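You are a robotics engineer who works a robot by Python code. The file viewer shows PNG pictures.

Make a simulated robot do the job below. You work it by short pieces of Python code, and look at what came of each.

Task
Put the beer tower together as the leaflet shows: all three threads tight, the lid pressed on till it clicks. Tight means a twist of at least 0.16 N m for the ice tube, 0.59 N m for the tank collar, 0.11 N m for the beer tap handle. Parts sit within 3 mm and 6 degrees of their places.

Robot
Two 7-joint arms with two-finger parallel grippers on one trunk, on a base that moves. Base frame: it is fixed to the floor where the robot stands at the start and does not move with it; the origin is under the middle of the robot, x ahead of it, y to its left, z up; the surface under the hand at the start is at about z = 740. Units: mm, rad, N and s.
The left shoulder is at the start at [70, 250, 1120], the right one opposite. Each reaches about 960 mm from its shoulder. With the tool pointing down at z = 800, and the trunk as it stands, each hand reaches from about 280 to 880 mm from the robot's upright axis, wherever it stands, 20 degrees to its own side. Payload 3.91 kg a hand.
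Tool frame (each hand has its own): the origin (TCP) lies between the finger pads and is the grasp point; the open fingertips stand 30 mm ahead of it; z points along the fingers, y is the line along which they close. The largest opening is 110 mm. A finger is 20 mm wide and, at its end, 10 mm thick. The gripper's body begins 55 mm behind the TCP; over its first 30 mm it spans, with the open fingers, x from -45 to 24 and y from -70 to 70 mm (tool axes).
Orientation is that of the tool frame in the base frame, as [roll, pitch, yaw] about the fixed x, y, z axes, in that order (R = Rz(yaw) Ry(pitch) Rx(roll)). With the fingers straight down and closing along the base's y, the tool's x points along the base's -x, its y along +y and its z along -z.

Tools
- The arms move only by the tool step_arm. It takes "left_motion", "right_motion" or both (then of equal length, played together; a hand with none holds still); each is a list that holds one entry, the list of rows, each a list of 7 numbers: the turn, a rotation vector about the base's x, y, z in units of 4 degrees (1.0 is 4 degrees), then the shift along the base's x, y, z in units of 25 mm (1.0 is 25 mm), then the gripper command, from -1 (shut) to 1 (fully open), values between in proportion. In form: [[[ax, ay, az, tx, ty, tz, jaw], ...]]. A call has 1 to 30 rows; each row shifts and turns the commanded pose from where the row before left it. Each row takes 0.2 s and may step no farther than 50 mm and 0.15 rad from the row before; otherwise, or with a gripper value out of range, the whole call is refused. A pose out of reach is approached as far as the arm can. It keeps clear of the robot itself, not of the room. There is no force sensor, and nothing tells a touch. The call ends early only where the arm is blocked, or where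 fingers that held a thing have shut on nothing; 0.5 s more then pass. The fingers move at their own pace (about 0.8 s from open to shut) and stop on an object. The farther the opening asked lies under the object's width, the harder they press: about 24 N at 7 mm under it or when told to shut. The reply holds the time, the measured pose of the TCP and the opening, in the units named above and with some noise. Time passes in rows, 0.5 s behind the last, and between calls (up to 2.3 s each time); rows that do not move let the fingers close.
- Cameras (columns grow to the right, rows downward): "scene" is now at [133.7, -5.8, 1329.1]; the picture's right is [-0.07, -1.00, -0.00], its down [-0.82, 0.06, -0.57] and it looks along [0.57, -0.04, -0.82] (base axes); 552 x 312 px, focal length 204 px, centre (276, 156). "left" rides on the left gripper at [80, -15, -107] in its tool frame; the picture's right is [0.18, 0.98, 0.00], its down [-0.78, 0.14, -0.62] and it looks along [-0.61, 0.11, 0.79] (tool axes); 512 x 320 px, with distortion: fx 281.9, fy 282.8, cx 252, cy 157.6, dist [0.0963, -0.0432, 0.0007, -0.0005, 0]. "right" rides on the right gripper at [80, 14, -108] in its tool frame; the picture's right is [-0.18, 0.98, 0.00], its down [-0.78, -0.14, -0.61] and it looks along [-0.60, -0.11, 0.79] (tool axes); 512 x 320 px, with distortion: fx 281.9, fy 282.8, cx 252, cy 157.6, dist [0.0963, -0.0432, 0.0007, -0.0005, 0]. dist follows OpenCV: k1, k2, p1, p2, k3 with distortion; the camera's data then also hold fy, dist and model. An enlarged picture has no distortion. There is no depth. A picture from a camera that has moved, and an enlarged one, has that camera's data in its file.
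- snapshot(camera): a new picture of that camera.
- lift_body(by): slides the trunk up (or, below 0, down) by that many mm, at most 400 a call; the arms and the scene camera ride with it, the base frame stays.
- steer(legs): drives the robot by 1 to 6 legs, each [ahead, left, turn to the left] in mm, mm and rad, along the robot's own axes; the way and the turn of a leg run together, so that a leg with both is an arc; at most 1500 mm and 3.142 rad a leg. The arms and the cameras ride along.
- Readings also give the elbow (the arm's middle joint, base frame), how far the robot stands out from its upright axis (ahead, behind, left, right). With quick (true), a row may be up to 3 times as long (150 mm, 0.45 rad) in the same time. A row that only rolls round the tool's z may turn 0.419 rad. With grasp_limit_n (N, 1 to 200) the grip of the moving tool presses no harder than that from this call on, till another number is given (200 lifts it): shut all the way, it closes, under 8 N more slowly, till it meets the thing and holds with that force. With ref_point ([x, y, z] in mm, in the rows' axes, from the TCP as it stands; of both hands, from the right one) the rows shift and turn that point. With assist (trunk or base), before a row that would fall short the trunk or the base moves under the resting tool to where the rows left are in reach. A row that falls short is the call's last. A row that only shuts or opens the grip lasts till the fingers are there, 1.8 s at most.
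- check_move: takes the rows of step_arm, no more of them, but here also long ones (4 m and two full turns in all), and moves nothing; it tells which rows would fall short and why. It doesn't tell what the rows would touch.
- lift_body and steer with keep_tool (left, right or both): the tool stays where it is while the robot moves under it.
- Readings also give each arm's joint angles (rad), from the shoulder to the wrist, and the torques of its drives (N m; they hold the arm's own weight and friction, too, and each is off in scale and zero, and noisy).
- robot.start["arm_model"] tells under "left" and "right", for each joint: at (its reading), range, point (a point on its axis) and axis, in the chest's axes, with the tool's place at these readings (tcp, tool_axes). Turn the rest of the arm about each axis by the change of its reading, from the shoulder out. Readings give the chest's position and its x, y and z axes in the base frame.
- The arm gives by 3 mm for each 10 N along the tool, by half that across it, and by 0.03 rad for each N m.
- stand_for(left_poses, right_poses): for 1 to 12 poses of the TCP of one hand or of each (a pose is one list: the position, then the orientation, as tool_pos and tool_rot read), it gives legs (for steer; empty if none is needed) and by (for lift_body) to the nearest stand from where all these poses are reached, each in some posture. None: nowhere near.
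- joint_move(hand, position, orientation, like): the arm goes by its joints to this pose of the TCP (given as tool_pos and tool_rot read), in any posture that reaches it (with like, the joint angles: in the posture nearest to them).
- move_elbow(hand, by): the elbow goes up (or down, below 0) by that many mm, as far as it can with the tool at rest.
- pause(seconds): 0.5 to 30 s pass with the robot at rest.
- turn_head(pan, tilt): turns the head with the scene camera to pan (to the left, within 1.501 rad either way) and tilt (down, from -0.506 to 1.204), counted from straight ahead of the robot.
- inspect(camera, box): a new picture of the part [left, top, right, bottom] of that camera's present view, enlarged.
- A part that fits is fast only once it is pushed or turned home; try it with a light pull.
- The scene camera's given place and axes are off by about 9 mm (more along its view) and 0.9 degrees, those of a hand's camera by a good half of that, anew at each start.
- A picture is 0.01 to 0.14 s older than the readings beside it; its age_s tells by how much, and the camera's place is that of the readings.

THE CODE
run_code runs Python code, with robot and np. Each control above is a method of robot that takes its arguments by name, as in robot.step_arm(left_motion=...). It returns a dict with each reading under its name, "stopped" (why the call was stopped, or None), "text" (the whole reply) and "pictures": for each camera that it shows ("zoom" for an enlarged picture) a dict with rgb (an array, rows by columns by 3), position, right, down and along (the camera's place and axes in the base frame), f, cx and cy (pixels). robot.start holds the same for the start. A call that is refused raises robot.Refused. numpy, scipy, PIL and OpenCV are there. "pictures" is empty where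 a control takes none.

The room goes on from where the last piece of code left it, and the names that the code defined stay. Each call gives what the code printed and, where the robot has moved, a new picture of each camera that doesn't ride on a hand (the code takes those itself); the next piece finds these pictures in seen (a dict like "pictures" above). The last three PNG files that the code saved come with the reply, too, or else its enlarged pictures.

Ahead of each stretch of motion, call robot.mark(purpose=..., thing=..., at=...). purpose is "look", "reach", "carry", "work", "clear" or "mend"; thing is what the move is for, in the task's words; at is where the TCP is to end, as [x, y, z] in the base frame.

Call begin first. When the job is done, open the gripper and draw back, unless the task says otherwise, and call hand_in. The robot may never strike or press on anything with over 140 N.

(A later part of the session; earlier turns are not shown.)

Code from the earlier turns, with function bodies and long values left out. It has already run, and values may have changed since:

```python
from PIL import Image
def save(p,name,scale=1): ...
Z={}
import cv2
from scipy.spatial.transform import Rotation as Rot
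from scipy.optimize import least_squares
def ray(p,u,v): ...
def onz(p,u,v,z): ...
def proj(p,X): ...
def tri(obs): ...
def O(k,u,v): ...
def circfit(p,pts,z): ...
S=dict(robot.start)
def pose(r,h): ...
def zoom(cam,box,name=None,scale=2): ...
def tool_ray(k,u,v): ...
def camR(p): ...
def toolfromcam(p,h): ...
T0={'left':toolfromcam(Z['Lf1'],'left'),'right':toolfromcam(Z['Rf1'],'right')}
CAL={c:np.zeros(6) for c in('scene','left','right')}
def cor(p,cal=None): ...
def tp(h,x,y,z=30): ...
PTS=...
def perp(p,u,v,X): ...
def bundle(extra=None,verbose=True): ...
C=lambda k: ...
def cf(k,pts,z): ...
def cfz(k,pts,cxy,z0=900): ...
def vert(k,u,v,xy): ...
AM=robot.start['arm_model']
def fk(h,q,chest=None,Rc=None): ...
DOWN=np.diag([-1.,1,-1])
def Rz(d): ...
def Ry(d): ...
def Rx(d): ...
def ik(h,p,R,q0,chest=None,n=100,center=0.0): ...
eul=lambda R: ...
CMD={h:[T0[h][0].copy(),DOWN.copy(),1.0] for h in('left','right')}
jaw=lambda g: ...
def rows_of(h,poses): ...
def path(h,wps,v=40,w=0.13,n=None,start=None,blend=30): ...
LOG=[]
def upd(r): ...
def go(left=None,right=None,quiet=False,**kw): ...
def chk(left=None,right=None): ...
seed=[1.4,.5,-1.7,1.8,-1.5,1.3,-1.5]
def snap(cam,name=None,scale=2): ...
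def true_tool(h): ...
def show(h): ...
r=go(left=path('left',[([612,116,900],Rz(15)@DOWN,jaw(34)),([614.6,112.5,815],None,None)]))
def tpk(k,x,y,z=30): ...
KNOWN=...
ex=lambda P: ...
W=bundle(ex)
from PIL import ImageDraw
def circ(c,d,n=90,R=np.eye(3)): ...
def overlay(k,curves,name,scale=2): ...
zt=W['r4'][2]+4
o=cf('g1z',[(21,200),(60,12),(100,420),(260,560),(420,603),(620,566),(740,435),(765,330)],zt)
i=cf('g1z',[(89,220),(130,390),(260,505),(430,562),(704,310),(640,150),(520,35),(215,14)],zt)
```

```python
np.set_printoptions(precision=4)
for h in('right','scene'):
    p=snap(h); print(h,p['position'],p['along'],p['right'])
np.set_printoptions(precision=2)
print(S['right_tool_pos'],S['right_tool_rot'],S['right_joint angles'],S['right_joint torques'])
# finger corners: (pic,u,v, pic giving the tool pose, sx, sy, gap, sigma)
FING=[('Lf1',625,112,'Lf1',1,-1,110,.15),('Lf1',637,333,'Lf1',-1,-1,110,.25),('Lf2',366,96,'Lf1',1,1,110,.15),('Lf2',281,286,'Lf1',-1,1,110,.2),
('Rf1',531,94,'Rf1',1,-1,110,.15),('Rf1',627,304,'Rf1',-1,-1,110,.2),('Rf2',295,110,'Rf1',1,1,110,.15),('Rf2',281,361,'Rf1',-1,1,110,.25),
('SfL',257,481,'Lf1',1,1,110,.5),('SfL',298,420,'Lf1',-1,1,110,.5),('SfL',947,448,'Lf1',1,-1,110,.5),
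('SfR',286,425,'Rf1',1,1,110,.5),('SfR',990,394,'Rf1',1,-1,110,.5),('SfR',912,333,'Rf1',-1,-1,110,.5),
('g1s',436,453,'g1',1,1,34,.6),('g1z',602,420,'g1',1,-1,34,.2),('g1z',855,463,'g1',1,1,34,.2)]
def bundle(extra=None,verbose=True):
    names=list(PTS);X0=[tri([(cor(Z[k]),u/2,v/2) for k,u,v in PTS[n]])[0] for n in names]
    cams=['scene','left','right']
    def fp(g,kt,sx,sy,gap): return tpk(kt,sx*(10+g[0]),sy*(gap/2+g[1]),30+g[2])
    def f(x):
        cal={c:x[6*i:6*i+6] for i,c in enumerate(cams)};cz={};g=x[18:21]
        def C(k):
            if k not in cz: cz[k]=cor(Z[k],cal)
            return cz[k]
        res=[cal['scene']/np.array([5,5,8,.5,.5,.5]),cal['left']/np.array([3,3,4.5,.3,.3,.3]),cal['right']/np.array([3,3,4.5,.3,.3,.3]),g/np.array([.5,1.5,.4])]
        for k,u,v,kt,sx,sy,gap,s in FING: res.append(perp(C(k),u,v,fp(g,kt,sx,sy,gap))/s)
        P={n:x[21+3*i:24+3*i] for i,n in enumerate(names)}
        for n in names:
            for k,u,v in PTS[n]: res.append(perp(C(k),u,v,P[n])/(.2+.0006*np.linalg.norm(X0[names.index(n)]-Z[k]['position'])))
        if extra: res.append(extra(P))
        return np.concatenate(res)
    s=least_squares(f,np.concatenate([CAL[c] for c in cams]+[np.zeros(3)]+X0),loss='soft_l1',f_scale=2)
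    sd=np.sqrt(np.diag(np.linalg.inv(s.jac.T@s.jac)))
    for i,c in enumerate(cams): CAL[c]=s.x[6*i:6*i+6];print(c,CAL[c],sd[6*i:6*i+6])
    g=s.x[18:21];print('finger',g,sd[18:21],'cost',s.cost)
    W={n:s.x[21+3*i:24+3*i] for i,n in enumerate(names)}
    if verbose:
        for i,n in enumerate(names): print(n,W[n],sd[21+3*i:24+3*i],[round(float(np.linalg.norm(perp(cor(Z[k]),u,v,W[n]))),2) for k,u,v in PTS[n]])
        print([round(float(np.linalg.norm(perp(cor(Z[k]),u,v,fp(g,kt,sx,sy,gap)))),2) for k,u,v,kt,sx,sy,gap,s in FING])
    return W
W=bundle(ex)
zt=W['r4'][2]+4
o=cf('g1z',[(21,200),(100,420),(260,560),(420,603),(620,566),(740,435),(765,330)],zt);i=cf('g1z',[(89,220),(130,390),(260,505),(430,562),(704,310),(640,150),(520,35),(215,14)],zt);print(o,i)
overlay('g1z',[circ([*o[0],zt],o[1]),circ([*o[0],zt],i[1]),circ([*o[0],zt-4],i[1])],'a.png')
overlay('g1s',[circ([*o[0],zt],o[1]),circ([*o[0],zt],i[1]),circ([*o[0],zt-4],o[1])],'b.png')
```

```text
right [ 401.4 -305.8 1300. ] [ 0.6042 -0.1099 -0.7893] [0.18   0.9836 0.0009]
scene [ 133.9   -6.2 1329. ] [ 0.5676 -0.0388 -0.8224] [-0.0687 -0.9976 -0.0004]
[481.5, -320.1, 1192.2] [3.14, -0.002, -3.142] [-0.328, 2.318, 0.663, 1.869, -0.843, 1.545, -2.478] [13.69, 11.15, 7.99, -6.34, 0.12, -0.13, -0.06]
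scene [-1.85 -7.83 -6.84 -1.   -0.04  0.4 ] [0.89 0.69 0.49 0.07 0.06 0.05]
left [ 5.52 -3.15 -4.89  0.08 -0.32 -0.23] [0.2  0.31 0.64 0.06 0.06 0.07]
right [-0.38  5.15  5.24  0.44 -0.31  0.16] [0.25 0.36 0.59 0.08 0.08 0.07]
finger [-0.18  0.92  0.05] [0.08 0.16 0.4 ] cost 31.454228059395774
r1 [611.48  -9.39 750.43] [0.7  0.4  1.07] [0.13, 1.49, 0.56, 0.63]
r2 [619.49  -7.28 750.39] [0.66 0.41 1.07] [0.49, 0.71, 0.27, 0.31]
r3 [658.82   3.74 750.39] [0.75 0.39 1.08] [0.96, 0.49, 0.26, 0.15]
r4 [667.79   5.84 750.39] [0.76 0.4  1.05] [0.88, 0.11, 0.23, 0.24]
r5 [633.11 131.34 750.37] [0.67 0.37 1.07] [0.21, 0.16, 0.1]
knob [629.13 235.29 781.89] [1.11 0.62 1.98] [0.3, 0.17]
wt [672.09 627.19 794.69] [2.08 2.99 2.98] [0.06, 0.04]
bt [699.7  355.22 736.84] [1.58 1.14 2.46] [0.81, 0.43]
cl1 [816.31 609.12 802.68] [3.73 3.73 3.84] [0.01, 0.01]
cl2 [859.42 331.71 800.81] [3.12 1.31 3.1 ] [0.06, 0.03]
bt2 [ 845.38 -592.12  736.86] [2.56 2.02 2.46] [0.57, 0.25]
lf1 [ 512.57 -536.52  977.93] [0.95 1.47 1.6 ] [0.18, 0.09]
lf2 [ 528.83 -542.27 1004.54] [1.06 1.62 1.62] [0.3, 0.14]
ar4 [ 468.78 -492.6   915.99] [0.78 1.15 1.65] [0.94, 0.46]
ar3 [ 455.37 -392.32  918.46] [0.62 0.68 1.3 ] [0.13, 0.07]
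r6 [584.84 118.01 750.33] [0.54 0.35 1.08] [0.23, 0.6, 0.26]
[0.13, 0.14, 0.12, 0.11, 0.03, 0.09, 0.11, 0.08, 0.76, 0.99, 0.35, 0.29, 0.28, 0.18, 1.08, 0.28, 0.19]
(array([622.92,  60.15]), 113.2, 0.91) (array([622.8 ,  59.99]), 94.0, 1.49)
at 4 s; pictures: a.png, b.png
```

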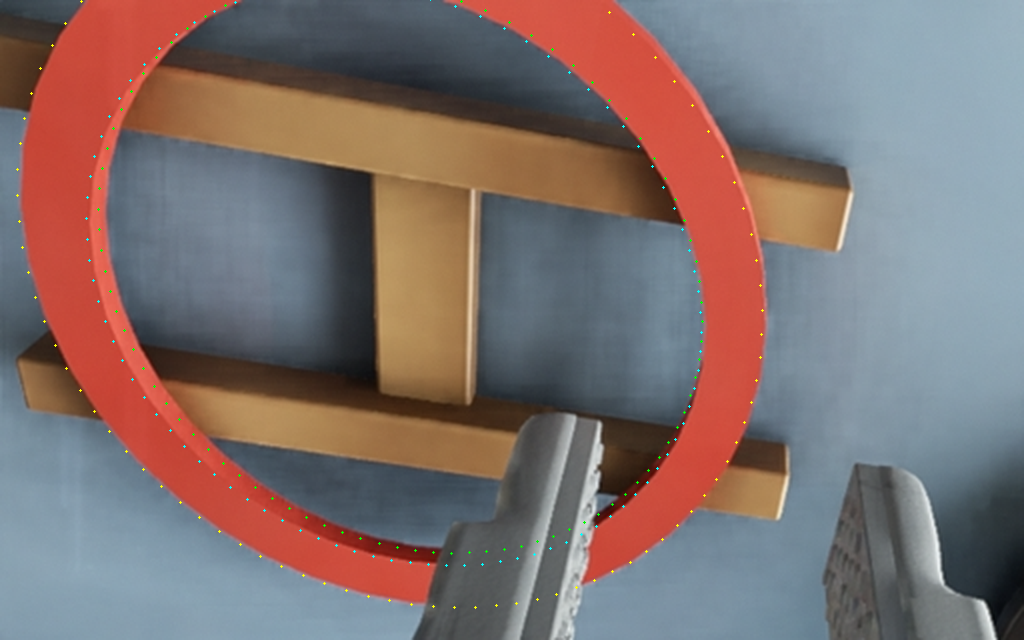

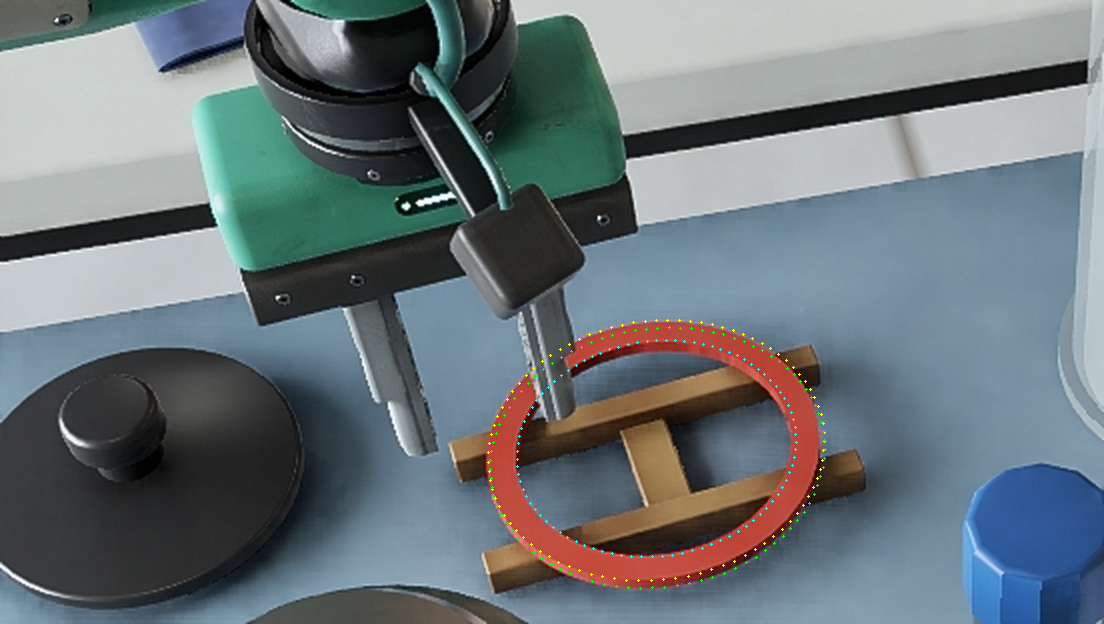

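```python
def contour(k,fn,th,up=4,blur=0.6):
    im=Z[k]['rgb'].astype(np.float32);g=cv2.GaussianBlur(fn(im[...,0],im[...,1],im[...,2]),(0,0),blur)
    g=cv2.resize(g,None,fx=up,fy=up,interpolation=cv2.INTER_CUBIC);cs,_=cv2.findContours((g>th).astype(np.uint8),cv2.RETR_LIST,cv2.CHAIN_APPROX_NONE)
    P=np.concatenate([c[:,0,:] for c in cs if len(c)>150]).astype(float);P=(P+.5)/up
    H,Wd=im.shape[:2];return P[(P[:,0]>2)&(P[:,1]>2)&(P[:,0]<Wd-2)&(P[:,1]<H-2)][::8]
def rays(k,P):
    p=C(k);return np.array(p['position']),np.array([ray(p,u,v)[1] for u,v in P])
red=lambda r,g,b:r-1.6*g+.6*b
def ringres(o,D,c,Ro,Ri,t,R=np.eye(3)):
    o=(o-c)@R;D=D@R
    rr=np.array([np.linalg.norm((o+D*((z-o[2])/D[:,2:3]))[:,:2],axis=1) for z in(0,-t)])
    a=rr.min(0)-Ro;b=rr.max(0)-Ri;return np.where(np.abs(a)<np.abs(b),a,b)
obs={k:rays(k,contour(k,red,62)) for k in('g1z','g1s','Lring','Rring')}
for ks in(['g1z','g1s'],['g1z','Lring'],['g1z','Rring'],list(obs)):
    s=least_squares(lambda x:np.concatenate([ringres(*obs[k],x[:3],x[3],x[4],x[5]) for k in ks]),[623,60,755,56,47,4.5],loss='cauchy',f_scale=.3);print(ks,s.x,np.median(np.abs(s.fun)))
x=s.x
overlay('g1z',[circ(x[:3],2*x[3]),circ(x[:3],2*x[4]),circ(x[:3]-[0,0,x[5]],2*x[4])],'a.png')
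```

```text
['g1z', 'g1s'] [621.07  60.94 756.91  55.66  46.18   4.68] 0.16209490526337333
['g1z', 'Lring'] [621.73  60.7  755.84  56.04  46.47   4.74] 0.1433224233548529
['g1z', 'Rring'] [622.25  60.75 754.88  56.17  46.58   4.13] 0.29544504111262526
['g1z', 'g1s', 'Lring', 'Rring'] [622.05  60.66 755.12  56.17  46.43   3.97] 0.3091211257670423
at 4 s; pictures: a.png
```

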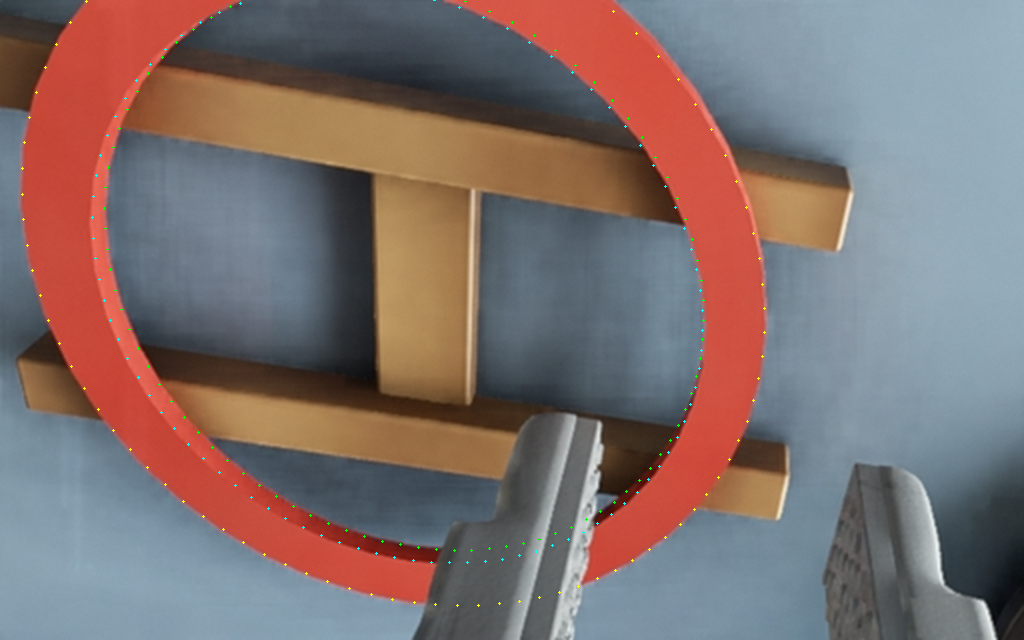

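```python
r=go(left=path('left',[([609.3,110.7,780.5],None,jaw(22))],v=20))
Z['g2z']=zoom('left',[40,10,320,185],'a.png');Z['g2s']=zoom('scene',[195,105,287,157],'b.png')
obs.update({k:rays(k,contour(k,red,62)) for k in('g2z','g2s')})
for ks in(['g2z','g2s'],['g2z','Lring'],['g2z','g1z']):
    s=least_squares(lambda x:np.concatenate([ringres(*obs[k],x[:3],x[3],x[4],x[5]) for k in ks]),[622,60,755,56,47,4.5],loss='cauchy',f_scale=.3);print(ks,s.x,np.median(np.abs(s.fun)))
    t,R=toolfromcam(Z['g2z'],'left');print('  in tool',(s.x[:3]-t)@R)
```

```text
left t 4.9 cmd [609.3 110.7 780.5] err [ 0.5 -0.   1.6] [ 0.22  0.18 -0.01] | by cam [-0.68 -0.1   0.92] [ 0.37  0.24 -0.09] gap 20.8 
   q [ 1.43  0.49 -1.75  1.57 -1.7   1.33 -1.77] tau [30.31, -0.59, 6.82, 1.51, -0.02, -0.21, 0.05] elbow [428.2, 425.4, 1063.7]
['g2z', 'g2s'] [622.04  62.45 755.53  56.37  46.69   4.68] 0.2129709830205222
  in tool [ -0.63 -50.17  25.52]
['g2z', 'Lring'] [621.31  62.53 756.61  55.93  46.35   4.87] 0.2318201539950948
  in tool [  0.05 -49.9   24.44]
['g2z', 'g1z'] [623.08  60.65 753.32  56.92  47.18   4.87] 0.3160189247957419
  in tool [ -1.19 -52.19  27.71]
at 5 s; pictures: scene, a.png, b.png
```

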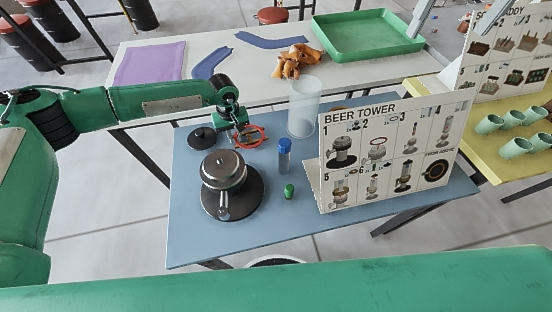

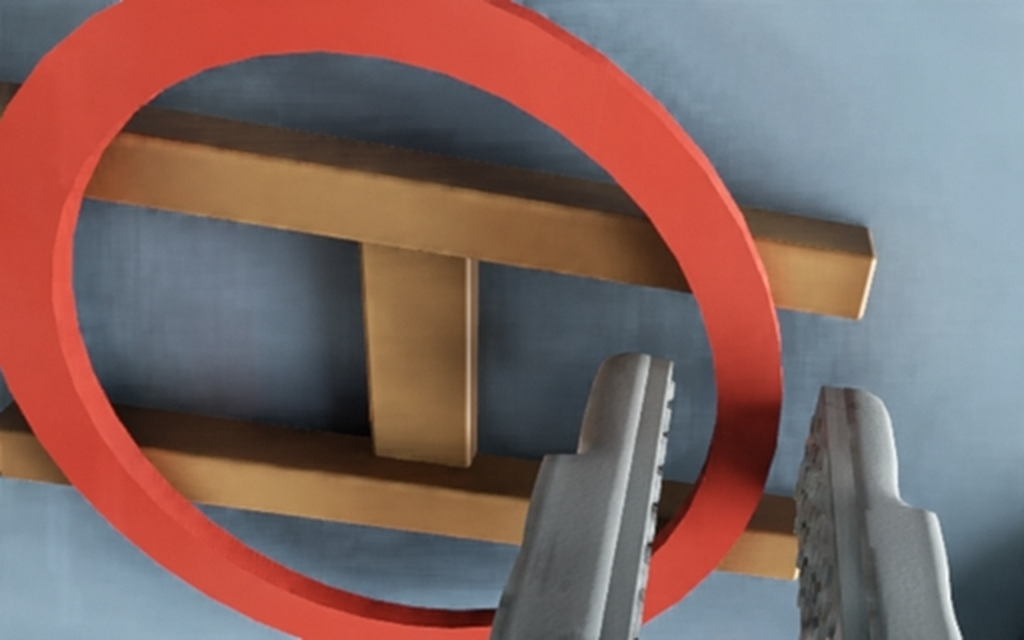

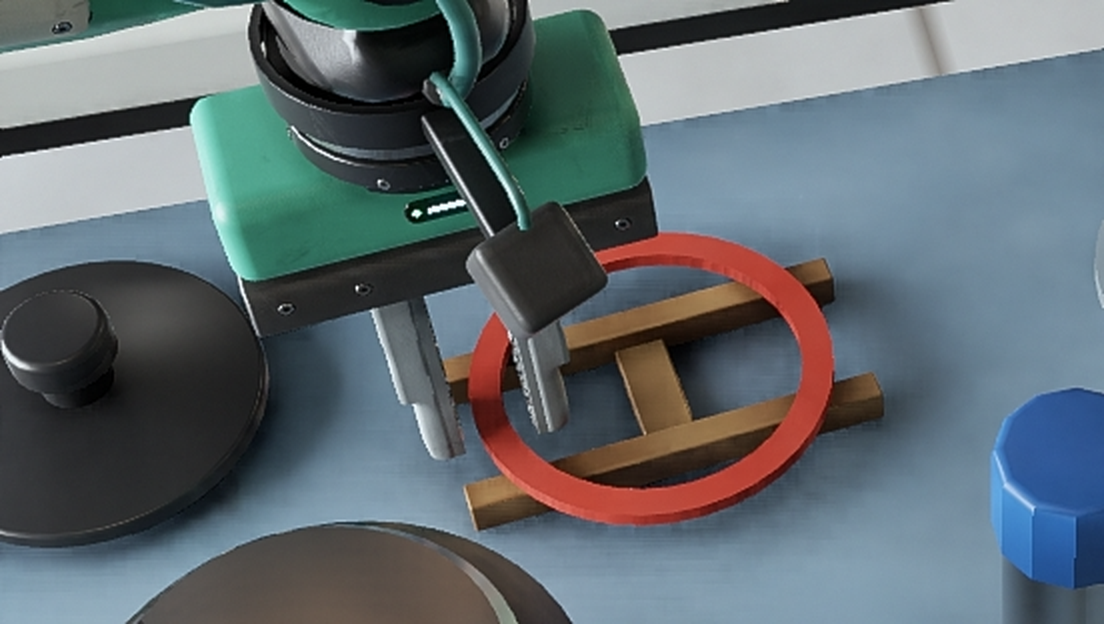

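```python
TZ=739.5
bp=cf('base0',[(261,400),(731,350),(470,592),(680,220),(330,550),(660,510),(283,310),(600,175)],TZ+8);print('plate',bp)
print('seat',cfz('top0',[(234,335),(480,532),(778,240),(600,68),(300,178),(700,440),(300,468),(720,125)],bp[0]))
print('boss top',cfz('top0',[(284,270),(470,415),(690,220),(520,69),(350,385),(620,358)],bp[0]))
print('stud top',cfz('top0',[(446,200),(471,177),(497,198),(472,221)],bp[0]))
def grip(h,g,n=1,**kw): return go(**{h:[(CMD[h][0],CMD[h][1],jaw(g))]*n},**kw)
r=grip('left',0,grasp_limit_n=16)
if 5<S['left_finger_gap']<13:
    B=np.array([*bp[0],0]);tgt=B+Rz(15)@np.array([0,50.7,0])+[0,0,962]
    robot.mark(purpose='carry',thing='gasket',at=[float(tgt[0]),float(tgt[1]),936])
    r=go(left=path('left',[([606,111,860],None,None),([570,122,975],None,None),(tgt+[0,0,15],None,None),(tgt,None,None)],v=36))
Z['g3']=snap('left','a.png');Z['g3s']=zoom('scene',[176,128,276,185],'b.png')
```

```text
plate (array([416.33, 115.01]), 200.0, 1.15)
seat (885.2, (array([415.91, 116.  ]), 116.5, 0.61))
boss top (905.4, (array([415.86, 116.11]), 84.6, 0.54))
stud top (919.5, (array([415.7 , 116.48]), 10.6, 0.12))
left t 6.1 cmd [609.3 110.7 780.5] err [ 0.9 -0.4  1.8] [ 0.13  0.09 -0.01] | by cam [-0.83  0.25  1.12] [ 0.   -0.01 -0.2 ] gap 9.7 
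   q [ 1.43  0.49 -1.75  1.57 -1.7   1.33 -1.77] tau [29.98, -0.82, 7.11, 0.91, 0.0, -0.23, 0.05] elbow [428.8, 420.2, 1067.5]
left t 9.3 cmd [403.21 163.99 962.  ] err [ 0.69 -0.59  1.7 ] [ 0.16 -0.02 -0.01] | by cam [-1.24  0.51  0.46] [ 0.04 -0.03 -0.15] gap 9.6 
   q [ 1.71  0.83 -1.6   2.33 -1.46  1.56 -1.39] tau [21.18, -1.46, 5.25, -0.75, -0.02, -0.34, 0.03] elbow [350.4, 530.3, 1157.4]
at 9 s; pictures: scene, a.png, b.png
```

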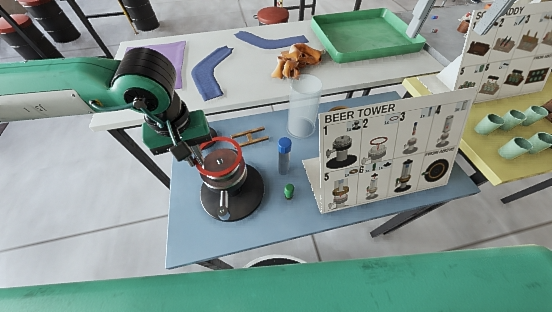

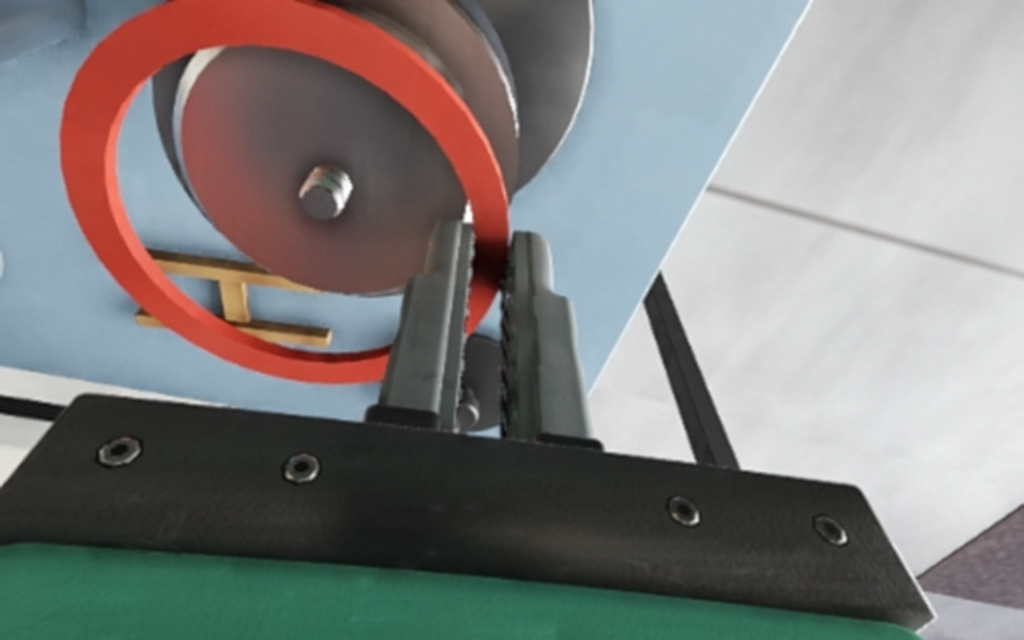

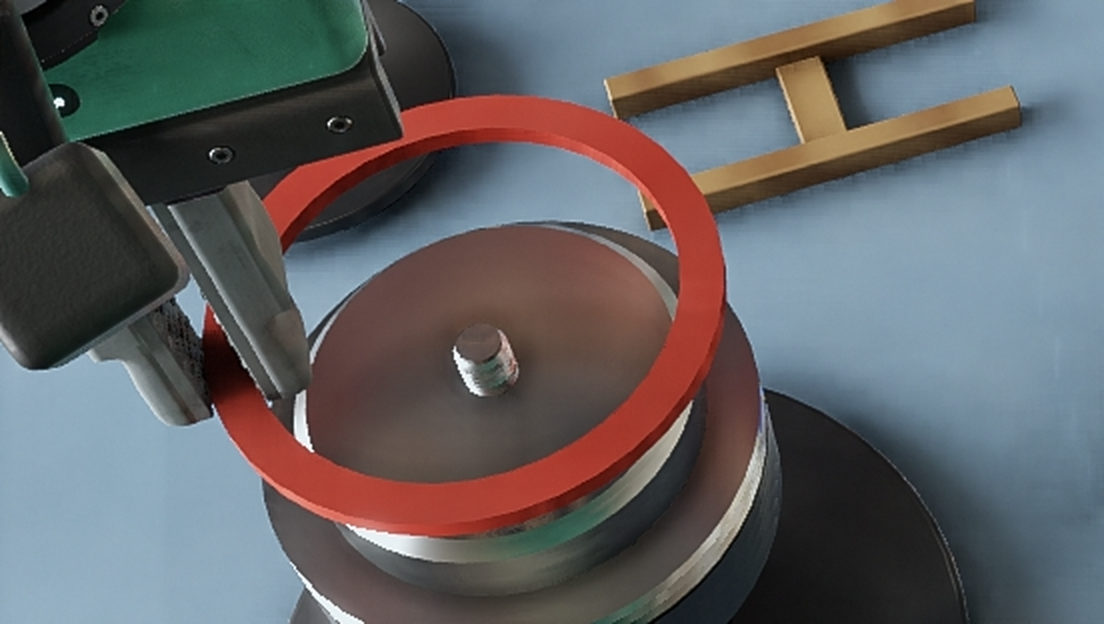

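```python
Z['g3z']=zoom('left',[60,70,240,182],'a.png')
obs.update({k:rays(k,contour(k,red,55)) for k in('g3','g3s')})
s=least_squares(lambda x:np.concatenate([ringres(*obs[k],x[:3],x[3],x[4],x[5],Rx(x[6])@Ry(x[7])) for k in('g3','g3s')]),[416,115,937,56,46.5,4.5,0,0],loss='cauchy',f_scale=.3);print(s.x,np.median(np.abs(s.fun)))
print(tri([(C('g3'),319/2,203/2),(C('g3s'),479/2,343/2)]))
```

```text
[416.18 115.87 937.57  56.59  47.34   5.02   0.45   1.18] 0.3400778577783967
(array([413.42, 115.53, 922.06]), [0.47, 0.47])
at 9 s; pictures: a.png
```

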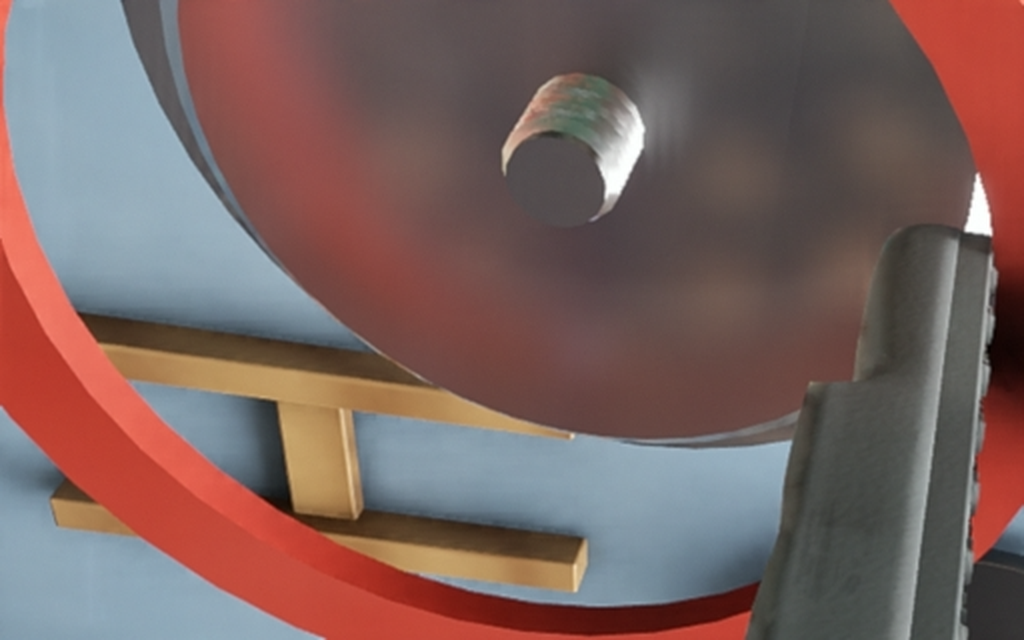

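```python
PTS['r4'].append(('g3z',57,526));PTS['r5'].append(('g3z',575,592));PTS['r6'].append(('g2z',858,319));PTS['r5'].append(('g2z',794,579))
PTS['stud']=[('g3z',556,179),('g3s',479,343),('top0',471,199)]
FING+=[('g3s',210,416,'g3',1,1,9.6,.5),('g3s',269,402,'g3',1,-1,9.6,.6),('g2z',672,361,'g2z',1,-1,20.8,.25),('g2z',823,386,'g2z',1,1,20.8,.25),('g2s',462,456,'g2z',1,1,20.8,.6),('g2s',540,434,'g2z',1,-1,20.8,.6)]
W=bundle(ex)
Z['pl']=zoom('scene',[186,175,278,227],'a.png')
print('rail bottom',vert('ring0',1040,355,W['r1'][:2]),vert('Rring',338,273,W['r1'][:2]),vert('g2z',870,228,onz(C('g2z'),875/2,260/2,W['r6'][2])[:2]))
```

```text
scene [-0.78 -6.81 -7.09 -0.91 -0.15  0.34] [0.71 0.62 0.46 0.06 0.06 0.04]
left [ 5.21 -2.96 -5.24  0.14 -0.2  -0.32] [0.17 0.3  0.56 0.05 0.05 0.07]
right [-0.7   5.2   4.9   0.43 -0.2   0.15] [0.22 0.35 0.51 0.08 0.06 0.07]
finger [-0.19  1.05  0.04] [0.08 0.12 0.4 ] cost 50.51783854944919
r1 [610.94  -8.92 751.69] [0.62 0.37 0.89] [0.26, 1.48, 0.58, 0.77]
r2 [618.98  -6.8  751.64] [0.55 0.36 0.89] [0.38, 0.58, 0.23, 0.23]
r3 [658.14   4.27 751.64] [0.62 0.36 0.89] [0.79, 0.7, 0.28, 0.22]
r4 [667.06   6.34 751.65] [0.65 0.35 0.86] [0.86, 0.44, 0.34, 0.28, 0.24]
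r5 [632.12 131.44 751.67] [0.59 0.34 0.88] [0.15, 0.53, 0.48, 0.79, 0.75]
knob [628.22 235.54 782.74] [1.05 0.6  1.88] [0.33, 0.19]
wt [669.89 626.59 796.28] [1.99 2.89 2.85] [0.15, 0.08]
bt [698.11 355.32 738.32] [1.46 1.07 2.27] [0.78, 0.42]
cl1 [812.84 607.78 805.36] [3.54 3.57 3.64] [0.23, 0.13]
cl2 [856.61 331.81 803.13] [2.93 1.25 2.92] [0.07, 0.04]
bt2 [ 844.82 -590.26  738.34] [2.39 1.8  2.27] [0.59, 0.26]
lf1 [ 512.78 -536.13  978.05] [0.94 1.44 1.59] [0.1, 0.05]
lf2 [ 529.04 -541.9  1004.63] [1.06 1.59 1.62] [0.38, 0.17]
ar4 [ 468.96 -492.17  916.23] [0.77 1.12 1.61] [0.86, 0.43]
ar3 [ 455.43 -392.    918.69] [0.61 0.65 1.28] [0.12, 0.07]
r6 [584.19 118.41 751.61] [0.46 0.33 0.9 ] [0.17, 0.54, 1.0, 0.49]
stud [412.9  115.55 922.19] [0.95 0.28 1.52] [0.25, 0.4, 0.35]
[0.2, 0.21, 0.28, 0.21, 0.03, 0.14, 0.15, 0.09, 0.62, 0.86, 0.24, 0.18, 0.3, 0.23, 1.41, 0.33, 0.21, 1.01, 0.81, 0.22, 0.2, 0.42, 1.35]
rail bottom [610.95  -8.68 739.56] [610.71  -8.76 738.78] [575.25 116.96 740.06]
at 9 s; pictures: a.png
```

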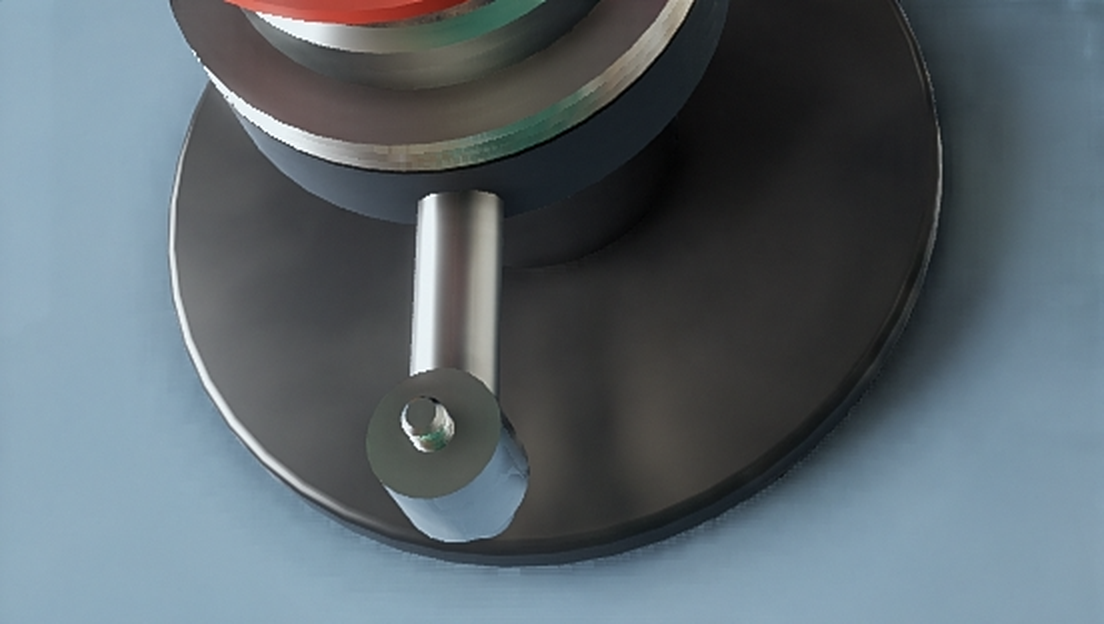

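```python
def snapedge(k,curve,rng=3.0,sign=0,minG=4):
    """move projected curve points along their normal to the strongest edge"""
    im=cv2.GaussianBlur(Z[k]['rgb'].astype(np.float32),(0,0),.7);uv=proj(C(k),curve);t=np.gradient(uv,axis=0);n=np.c_[t[:,1],-t[:,0]];n/=np.linalg.norm(n,axis=1)[:,None]
    from scipy.ndimage import map_coordinates as mc
    out=[];ss=np.arange(-rng-.5,rng+.51,.1);H,Wd=im.shape[:2]
    for p,d in zip(uv,n):
        Q=p+ss[:,None]*d
        if Q.min()<2 or Q[:,0].max()>Wd-2 or Q[:,1].max()>H-2:continue
        v=np.stack([mc(im[...,c],[Q[:,1]-.5,Q[:,0]-.5],order=1) for c in range(3)],1);g=np.linalg.norm(v[10:]-v[:-10],axis=1);i=g.argmax()
        if g[i]>minG and 0<i<len(g)-1: out.append(Q[i+5])
    return np.array(out)
def cylres(o,D,c,R,z0,z1):
    return np.min([np.linalg.norm((o+D*((z-o[2])/D[:,2:3]))[:,:2]-c,axis=1) for z in np.linspace(z0,z1,5)],0)-R
pts=np.array([(530,566),(400,545),(700,527),(850,410),(915,300),(169,230),(183,320),(225,415),(190,112),(943,170),(925,50)])/2
o,D=rays('pl',pts);o2,D2=rays('top0',np.array([(800,248),(900,305),(975,400)])/2)
s=least_squares(lambda x:np.r_[cylres(o,D,x[:2],x[2],TZ,x[3]),cylres(o2,D2,x[:2],x[2],TZ,x[3])],[415,115,100,748]);print(s.x,s.fun)
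B=s.x[:2].copy()
print('stud',vert('g3z',556,179,B),vert('g3s',479,343,B))
print('boss top',cfz('top0',[(284,270),(470,415),(690,220),(520,69),(350,385),(620,358)],B))
print('boss ch',cfz('top0',[(270,280),(470,440),(711,230),(350,412),(640,372)],B))
print('boss top L',cfz('g3z',[(180,20),(200,130),(250,228),(400,366),(520,420),(650,439),(790,415),(968,220)],B))
print('column',cf('pl',[(520,268),(600,250),(650,205),(672,150)],750))
obs.update({k:rays(k,contour(k,red,55)) for k in('g3','g3s')})
s=least_squares(lambda x:np.concatenate([ringres(*obs[k],x[:3],56,46.6,4.6,Rx(x[3])@Ry(x[4])) for k in('g3','g3s')]),[416,115,937,0,0],loss='cauchy',f_scale=.3);print(s.x,np.median(np.abs(s.fun)))
x=s.x;Rg=Rx(x[3])@Ry(x[4])
overlay('g3',[circ(x[:3],112,R=Rg),circ(x[:3],93.2,R=Rg)],'a.png')
```

```text
[412.76 114.22  98.96 754.74] [ 0.16 -0.34  0.48 -0.23 -0.53 -0.09 -0.69  0.24  0.68  0.49  0.97 -0.07 -0.35 -0.73]
stud [412.99 115.52 921.56] [412.41 115.02 923.56]
boss top (909.7, (array([412.51, 114.8 ]), 83.9, 0.56))
boss ch (905.8, (array([412.43, 114.98]), 90.9, 0.25))
boss top L (908.5, (array([412.99, 115.5 ]), 84.4, 0.35))
column (array([419.61, 118.58]), 67.0, 0.07)
[415.39 115.22 937.5    0.16   0.06] 0.23544146893394213
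at 9 s; pictures: a.png
```

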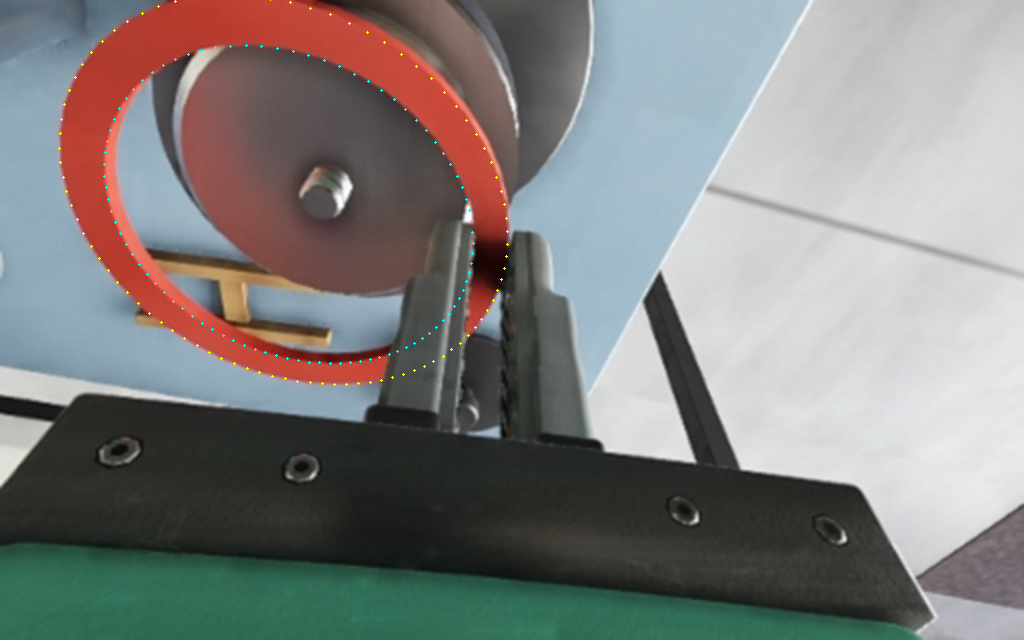

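```python
p=CMD['left'][0]+[-2.4,0.2,-22.7]
r=go(left=path('left',[(p,None,None)],v=12))
Z['g4']=zoom('left',[20,0,330,194],'a.png');Z['g4s']=zoom('scene',[176,136,276,193],'b.png')
obs.update({k:rays(k,contour(k,red,55)) for k in('g4','g4s')})
s=least_squares(lambda x:np.concatenate([ringres(*obs[k],x[:3],56,46.6,4.6,Rx(x[3])@Ry(x[4])) for k in('g4','g4s')]),[413,115,915,0,0],loss='cauchy',f_scale=.3);print(s.x,np.median(np.abs(s.fun)))
```

```text
left t 10.4 cmd [400.81 164.19 939.3 ] err [0.89 0.01 1.4 ] [ 0.13  0.09 -0.01] | by cam [-1.12  0.48  0.79] [ 0.04  0.1  -0.1 ] gap 9.6 
   q [ 1.67  0.83 -1.64  2.34 -1.52  1.52 -1.38] tau [21.59, -1.93, 5.5, 0.0, -0.01, -0.36, 0.05] elbow [354.0, 531.3, 1146.5]
[412.65 115.64 915.2   -0.17  -0.07] 0.2486254312350873
at 10 s; pictures: scene, a.png, b.png
```

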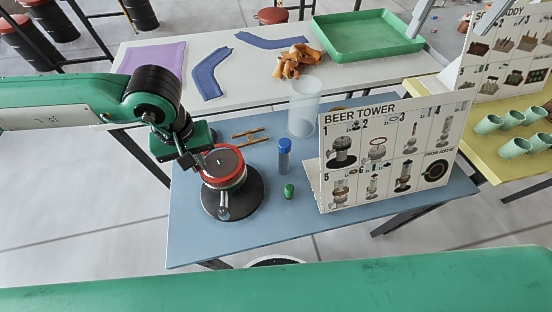

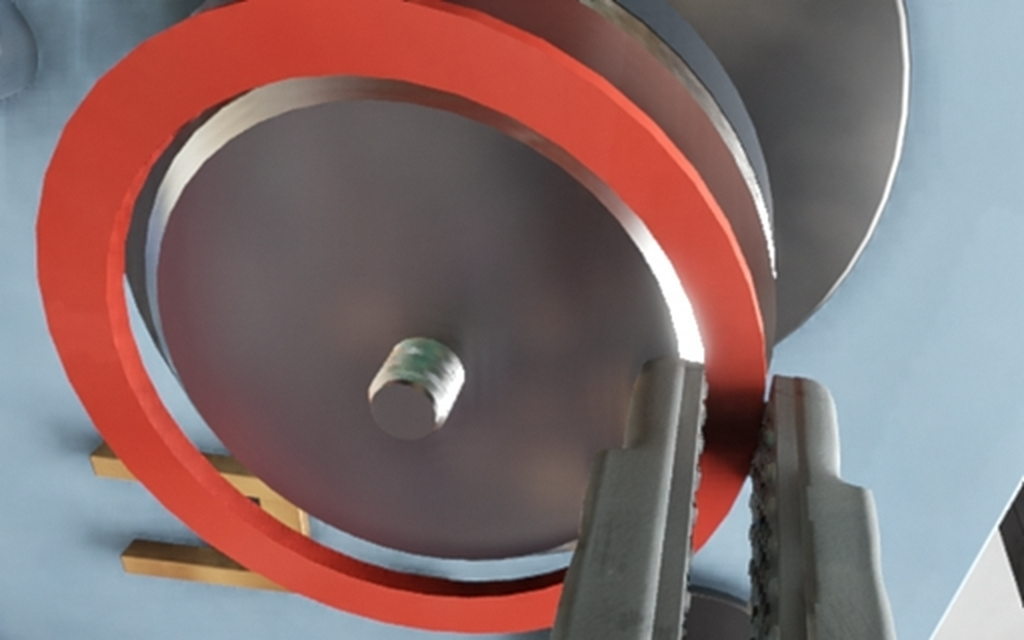

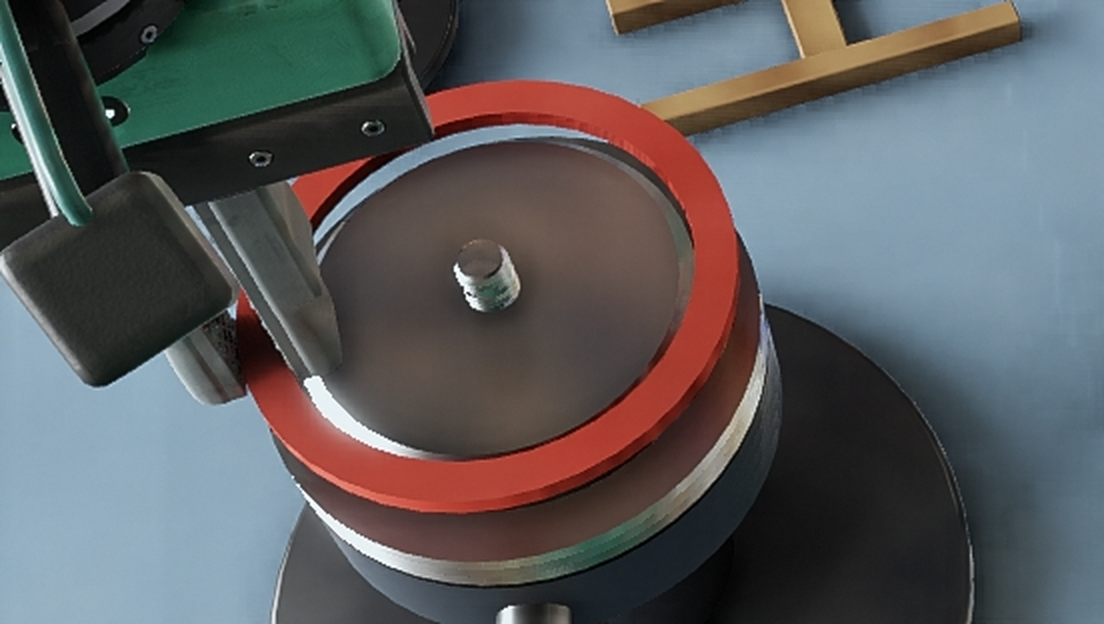

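```python
robot.mark(purpose='clear',thing='gasket',at=[float(v) for v in CMD['left'][0]])
r=grip('left',24)
Z['g5']=zoom('left',[20,0,330,194],'a.png');Z['g5s']=zoom('scene',[176,140,276,197],'b.png')
obs.update({k:rays(k,contour(k,red,55)) for k in('g5','g5s')})
s=least_squares(lambda x:np.concatenate([ringres(*obs[k],x[:3],56,46.6,4.6,Rx(x[3])@Ry(x[4])) for k in('g5','g5s')]),[413,115,894,0,0],loss='cauchy',f_scale=.3);print(s.x,np.median(np.abs(s.fun)))
```

```text
left t 11.0 cmd [400.81 164.19 939.3 ] err [ 0.89 -0.19  1.7 ] [ 0.13  0.09 -0.01] | by cam [-1.03  0.31  1.13] [ 0.05  0.16 -0.09] gap 23.6 
   q [ 1.67  0.83 -1.64  2.34 -1.52  1.53 -1.38] tau [21.87, -1.71, 5.35, -0.29, 0.06, -0.28, 0.01] elbow [350.7, 531.3, 1147.5]
[412.29 115.85 893.72  -0.7   -0.14] 0.9128211328052203
at 11 s; pictures: scene, a.png, b.png
```

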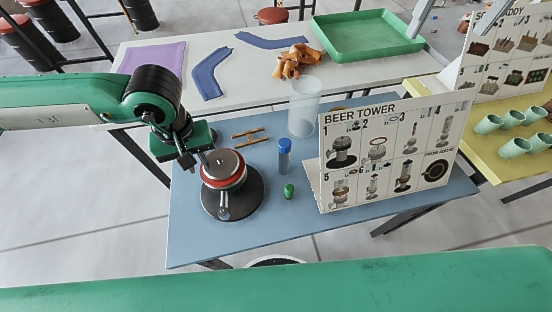

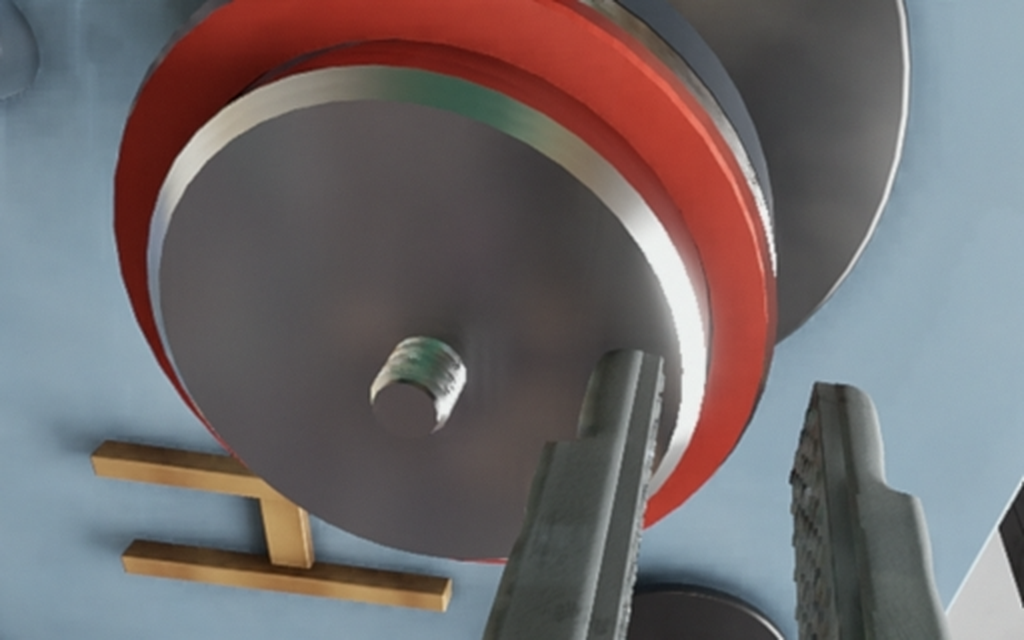

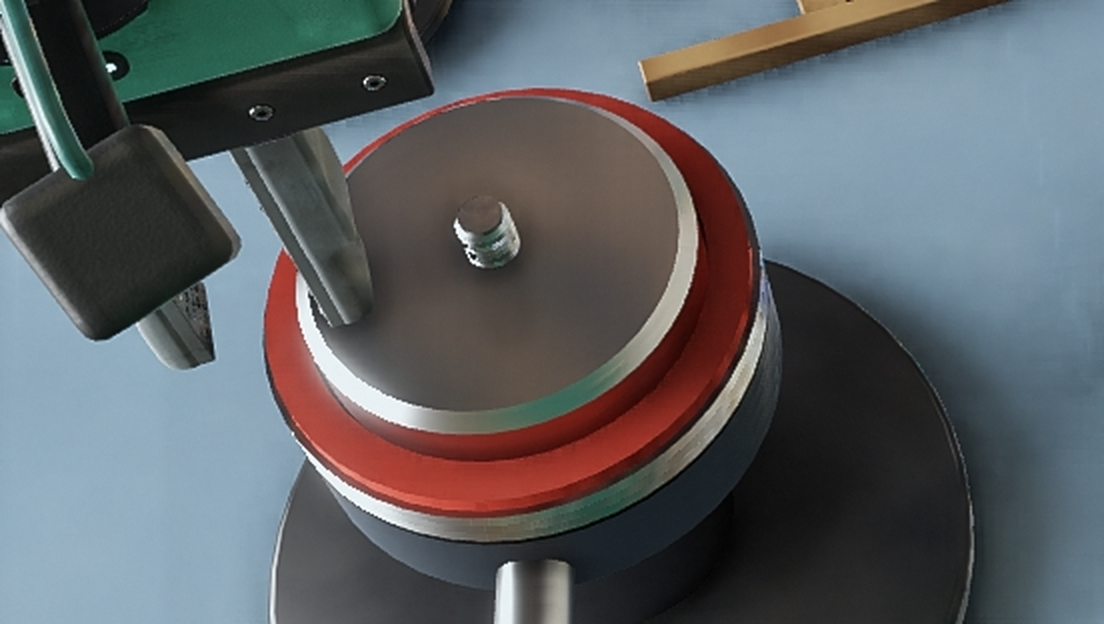

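```python
B=np.array([412.7,115.6])
def rh(a): return np.array([np.cos(np.radians(a)),np.sin(np.radians(a)),0])
def side(a,r,z,s=1,c=None):
    c=B if c is None else c
    zt=-rh(a);y=np.array([0,0,s*1.]);return np.r_[c,z]+r*rh(a),np.c_[np.cross(y,zt),y,zt]
for dz in(0,200):
  ch=np.array(S['chest position'])+[0,0,dz]
  for s in(1,-1):
    q=S['left_joint angles'];p,R=side(90,170,930,s)
    for pp,RR,_ in path('left',[(p,R,0)]): q,e,P=ik('left',pp,RR,q,ch,center=.02,n=45)
    print('dz',dz,'s',s,'turn',np.degrees(Rot.from_matrix(R@CMD['left'][1].T).magnitude()),q,round(e,3),P[3]);q0=q
    for z,As in((890,(110,135,160)),(890,(70,50,30)),(1095,(90,))):
        q=q0
        for a in As:
            q,e,P=ik('left',*side(a,92,z,s),q,ch,center=.2);print('   ',z,a,q,round(e,3),P[3])
t=cf('tube0',[(451,335),(497,368),(542,328),(470,360),(528,357)],TZ);print('tube',t)
print(cfz('tube0',[(445,75),(505,29),(567,72),(503,120)],t[0]))
t=cf('tube0',[(507,565),(542,591),(577,562),(520,583),(565,582)],TZ);print('handle',t)
print('leaf corner',onz(C('tank0'),541/2,364/2,1004.6))
Z['lf']=zoom('scene',[270,100,370,220],'a.png')
```

```text
dz 0 s 1 turn 169.4085888651898 [ 0.6   1.45 -1.06  1.99 -0.07  1.04 -0.44] 0.0 [ 114.48  644.58 1070.83]
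    890 110 [ 0.21  1.39 -0.91  2.27  0.26  0.48 -0.94] 0.0 [  98.68  640.75 1039.12]
    890 135 [-0.62  0.93 -0.17  2.5   0.44  0.02 -1.44] 0.0 [-56.34 568.03 912.55]
    890 160 [-0.76  0.27 -0.3   2.51 -0.52 -0.11 -1.08] 0.086 [-185.34  352.11  829.04]
    890 70 [ 0.66  1.04 -1.    1.79 -0.41  1.27 -0.17] 0.0 [208.9  587.23 957.19]
    890 50 [ 0.91  0.85 -1.2   1.55 -0.43  1.62 -0.15] 0.0 [292.53 537.29 955.  ]
    890 30 [ 1.11  0.64 -1.43  1.32 -0.41  1.91 -0.23] 0.0 [368.19 472.51 976.12]
    1095 90 [ 0.74  1.4  -0.76  2.23 -0.18  0.8   0.1 ] 0.0 [ 134.89  641.6  1070.31]
dz 0 s -1 turn 90.97620040160075 [-0.08  0.68  0.2   1.99 -0.88  1.46 -2.77] 0.0 [ 62.94 503.1  811.09]
    890 110 [-0.34  0.42  0.2   2.27 -1.26  1.13 -2.73] 0.0 [-32.87 416.27 771.47]
    890 135 [-0.66  0.64 -0.02  2.5  -1.56  0.3  -2.65] 0.0 [-112.11  488.54  855.28]
    890 160 [-0.82  0.04 -0.18  2.51 -2.04  0.22 -2.77] 0.086 [-210.9   262.47  834.86]
    890 70 [ 0.22  0.57 -0.17  1.79 -0.92  1.65 -2.84] 0.0 [160.7  463.39 795.26]
    890 50 [ 0.5   0.55 -0.44  1.54 -0.81  1.89 -2.91] 0.0 [249.11 450.8  825.63]
    890 30 [ 0.77  0.53 -0.82  1.4  -0.66  2.01 -3.  ] 0.077 [322.12 440.99 877.21]
    1095 90 [ 0.29  0.66  0.12  2.23 -0.96  1.27 -2.24] 0.0 [178.22 497.38 826.15]
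dz 200 s 1 turn 169.4085888651898 [ 0.35  1.13 -1.07  1.59 -0.23  1.16 -0.67] 0.0 [ 142.22  603.65 1148.54]
    890 110 [ 0.02  1.02 -0.91  1.79 -0.06  0.71 -0.95] 0.0 [  86.37  582.51 1098.92]
    890 135 [-0.47  0.78 -0.5   1.97  0.14  0.41 -1.36] 0.0 [ -46.94  522.95 1052.08]
    890 160 [-0.74  0.2  -0.25  2.03 -0.1   0.3  -1.5 ] 0.0 [-181.48  324.27 1017.55]
    890 70 [ 0.54  0.81 -1.14  1.33 -0.51  1.42 -0.51] 0.0 [ 224.82  526.62 1077.57]
    890 50 [ 0.78  0.62 -1.36  1.06 -0.56  1.74 -0.54] 0.0 [ 308.92  466.17 1084.97]
    890 30 [ 1.01  0.37 -1.78  0.76 -0.47  2.01 -0.73] 0.0 [ 388.62  375.91 1116.19]
    1095 90 [ 0.4   1.24 -0.88  2.04 -0.27  0.86 -0.33] 0.0 [ 136.18  623.57 1193.94]
dz 200 s -1 turn 90.97620040160075 [-0.02  0.14  0.46  1.62 -1.4   2.01 -3.  ] 0.051 [ 78.16 312.54 925.93]
    890 110 [-0.32 -0.4   0.6   1.83 -1.72  2.   -3.  ] 0.496 [-79.79 194.04 953.65]
    890 135 [-0.94  0.02  0.04  2.07 -1.49  0.86 -3.  ] 0.78 [-224.05  152.92 1065.84]
    890 160 [-0.41  0.7  -0.82  2.03 -1.86 -0.7  -2.62] 0.0 [ -44.56  497.42 1027.52]
    890 70 [ 0.11  0.19  0.1   1.47 -1.39  2.01 -3.  ] 0.162 [131.4  329.34 933.9 ]
    890 50 [ 0.3   0.35 -0.28  1.33 -1.19  2.01 -3.  ] 0.26 [198.49 380.66 965.8 ]
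    890 30 [ 0.5   0.41 -0.65  1.27 -1.02  2.01 -3.  ] 0.398 [ 260.69  397.79 1002.57]
    1095 90 [-0.06  0.52  0.08  2.04 -1.07  1.41 -2.76] 0.0 [ 66.44 448.68 973.68]
tube (array([473.7 , -52.43]), 34.8, 0.1)
(896.3, (array([473.84, -51.42]), 36.4, 0.58))
handle (array([380.69, -59.63]), 25.0, 0.21)
leaf corner [ 466.92 -125.12 1004.6 ]
at 11 s; pictures: a.png
```

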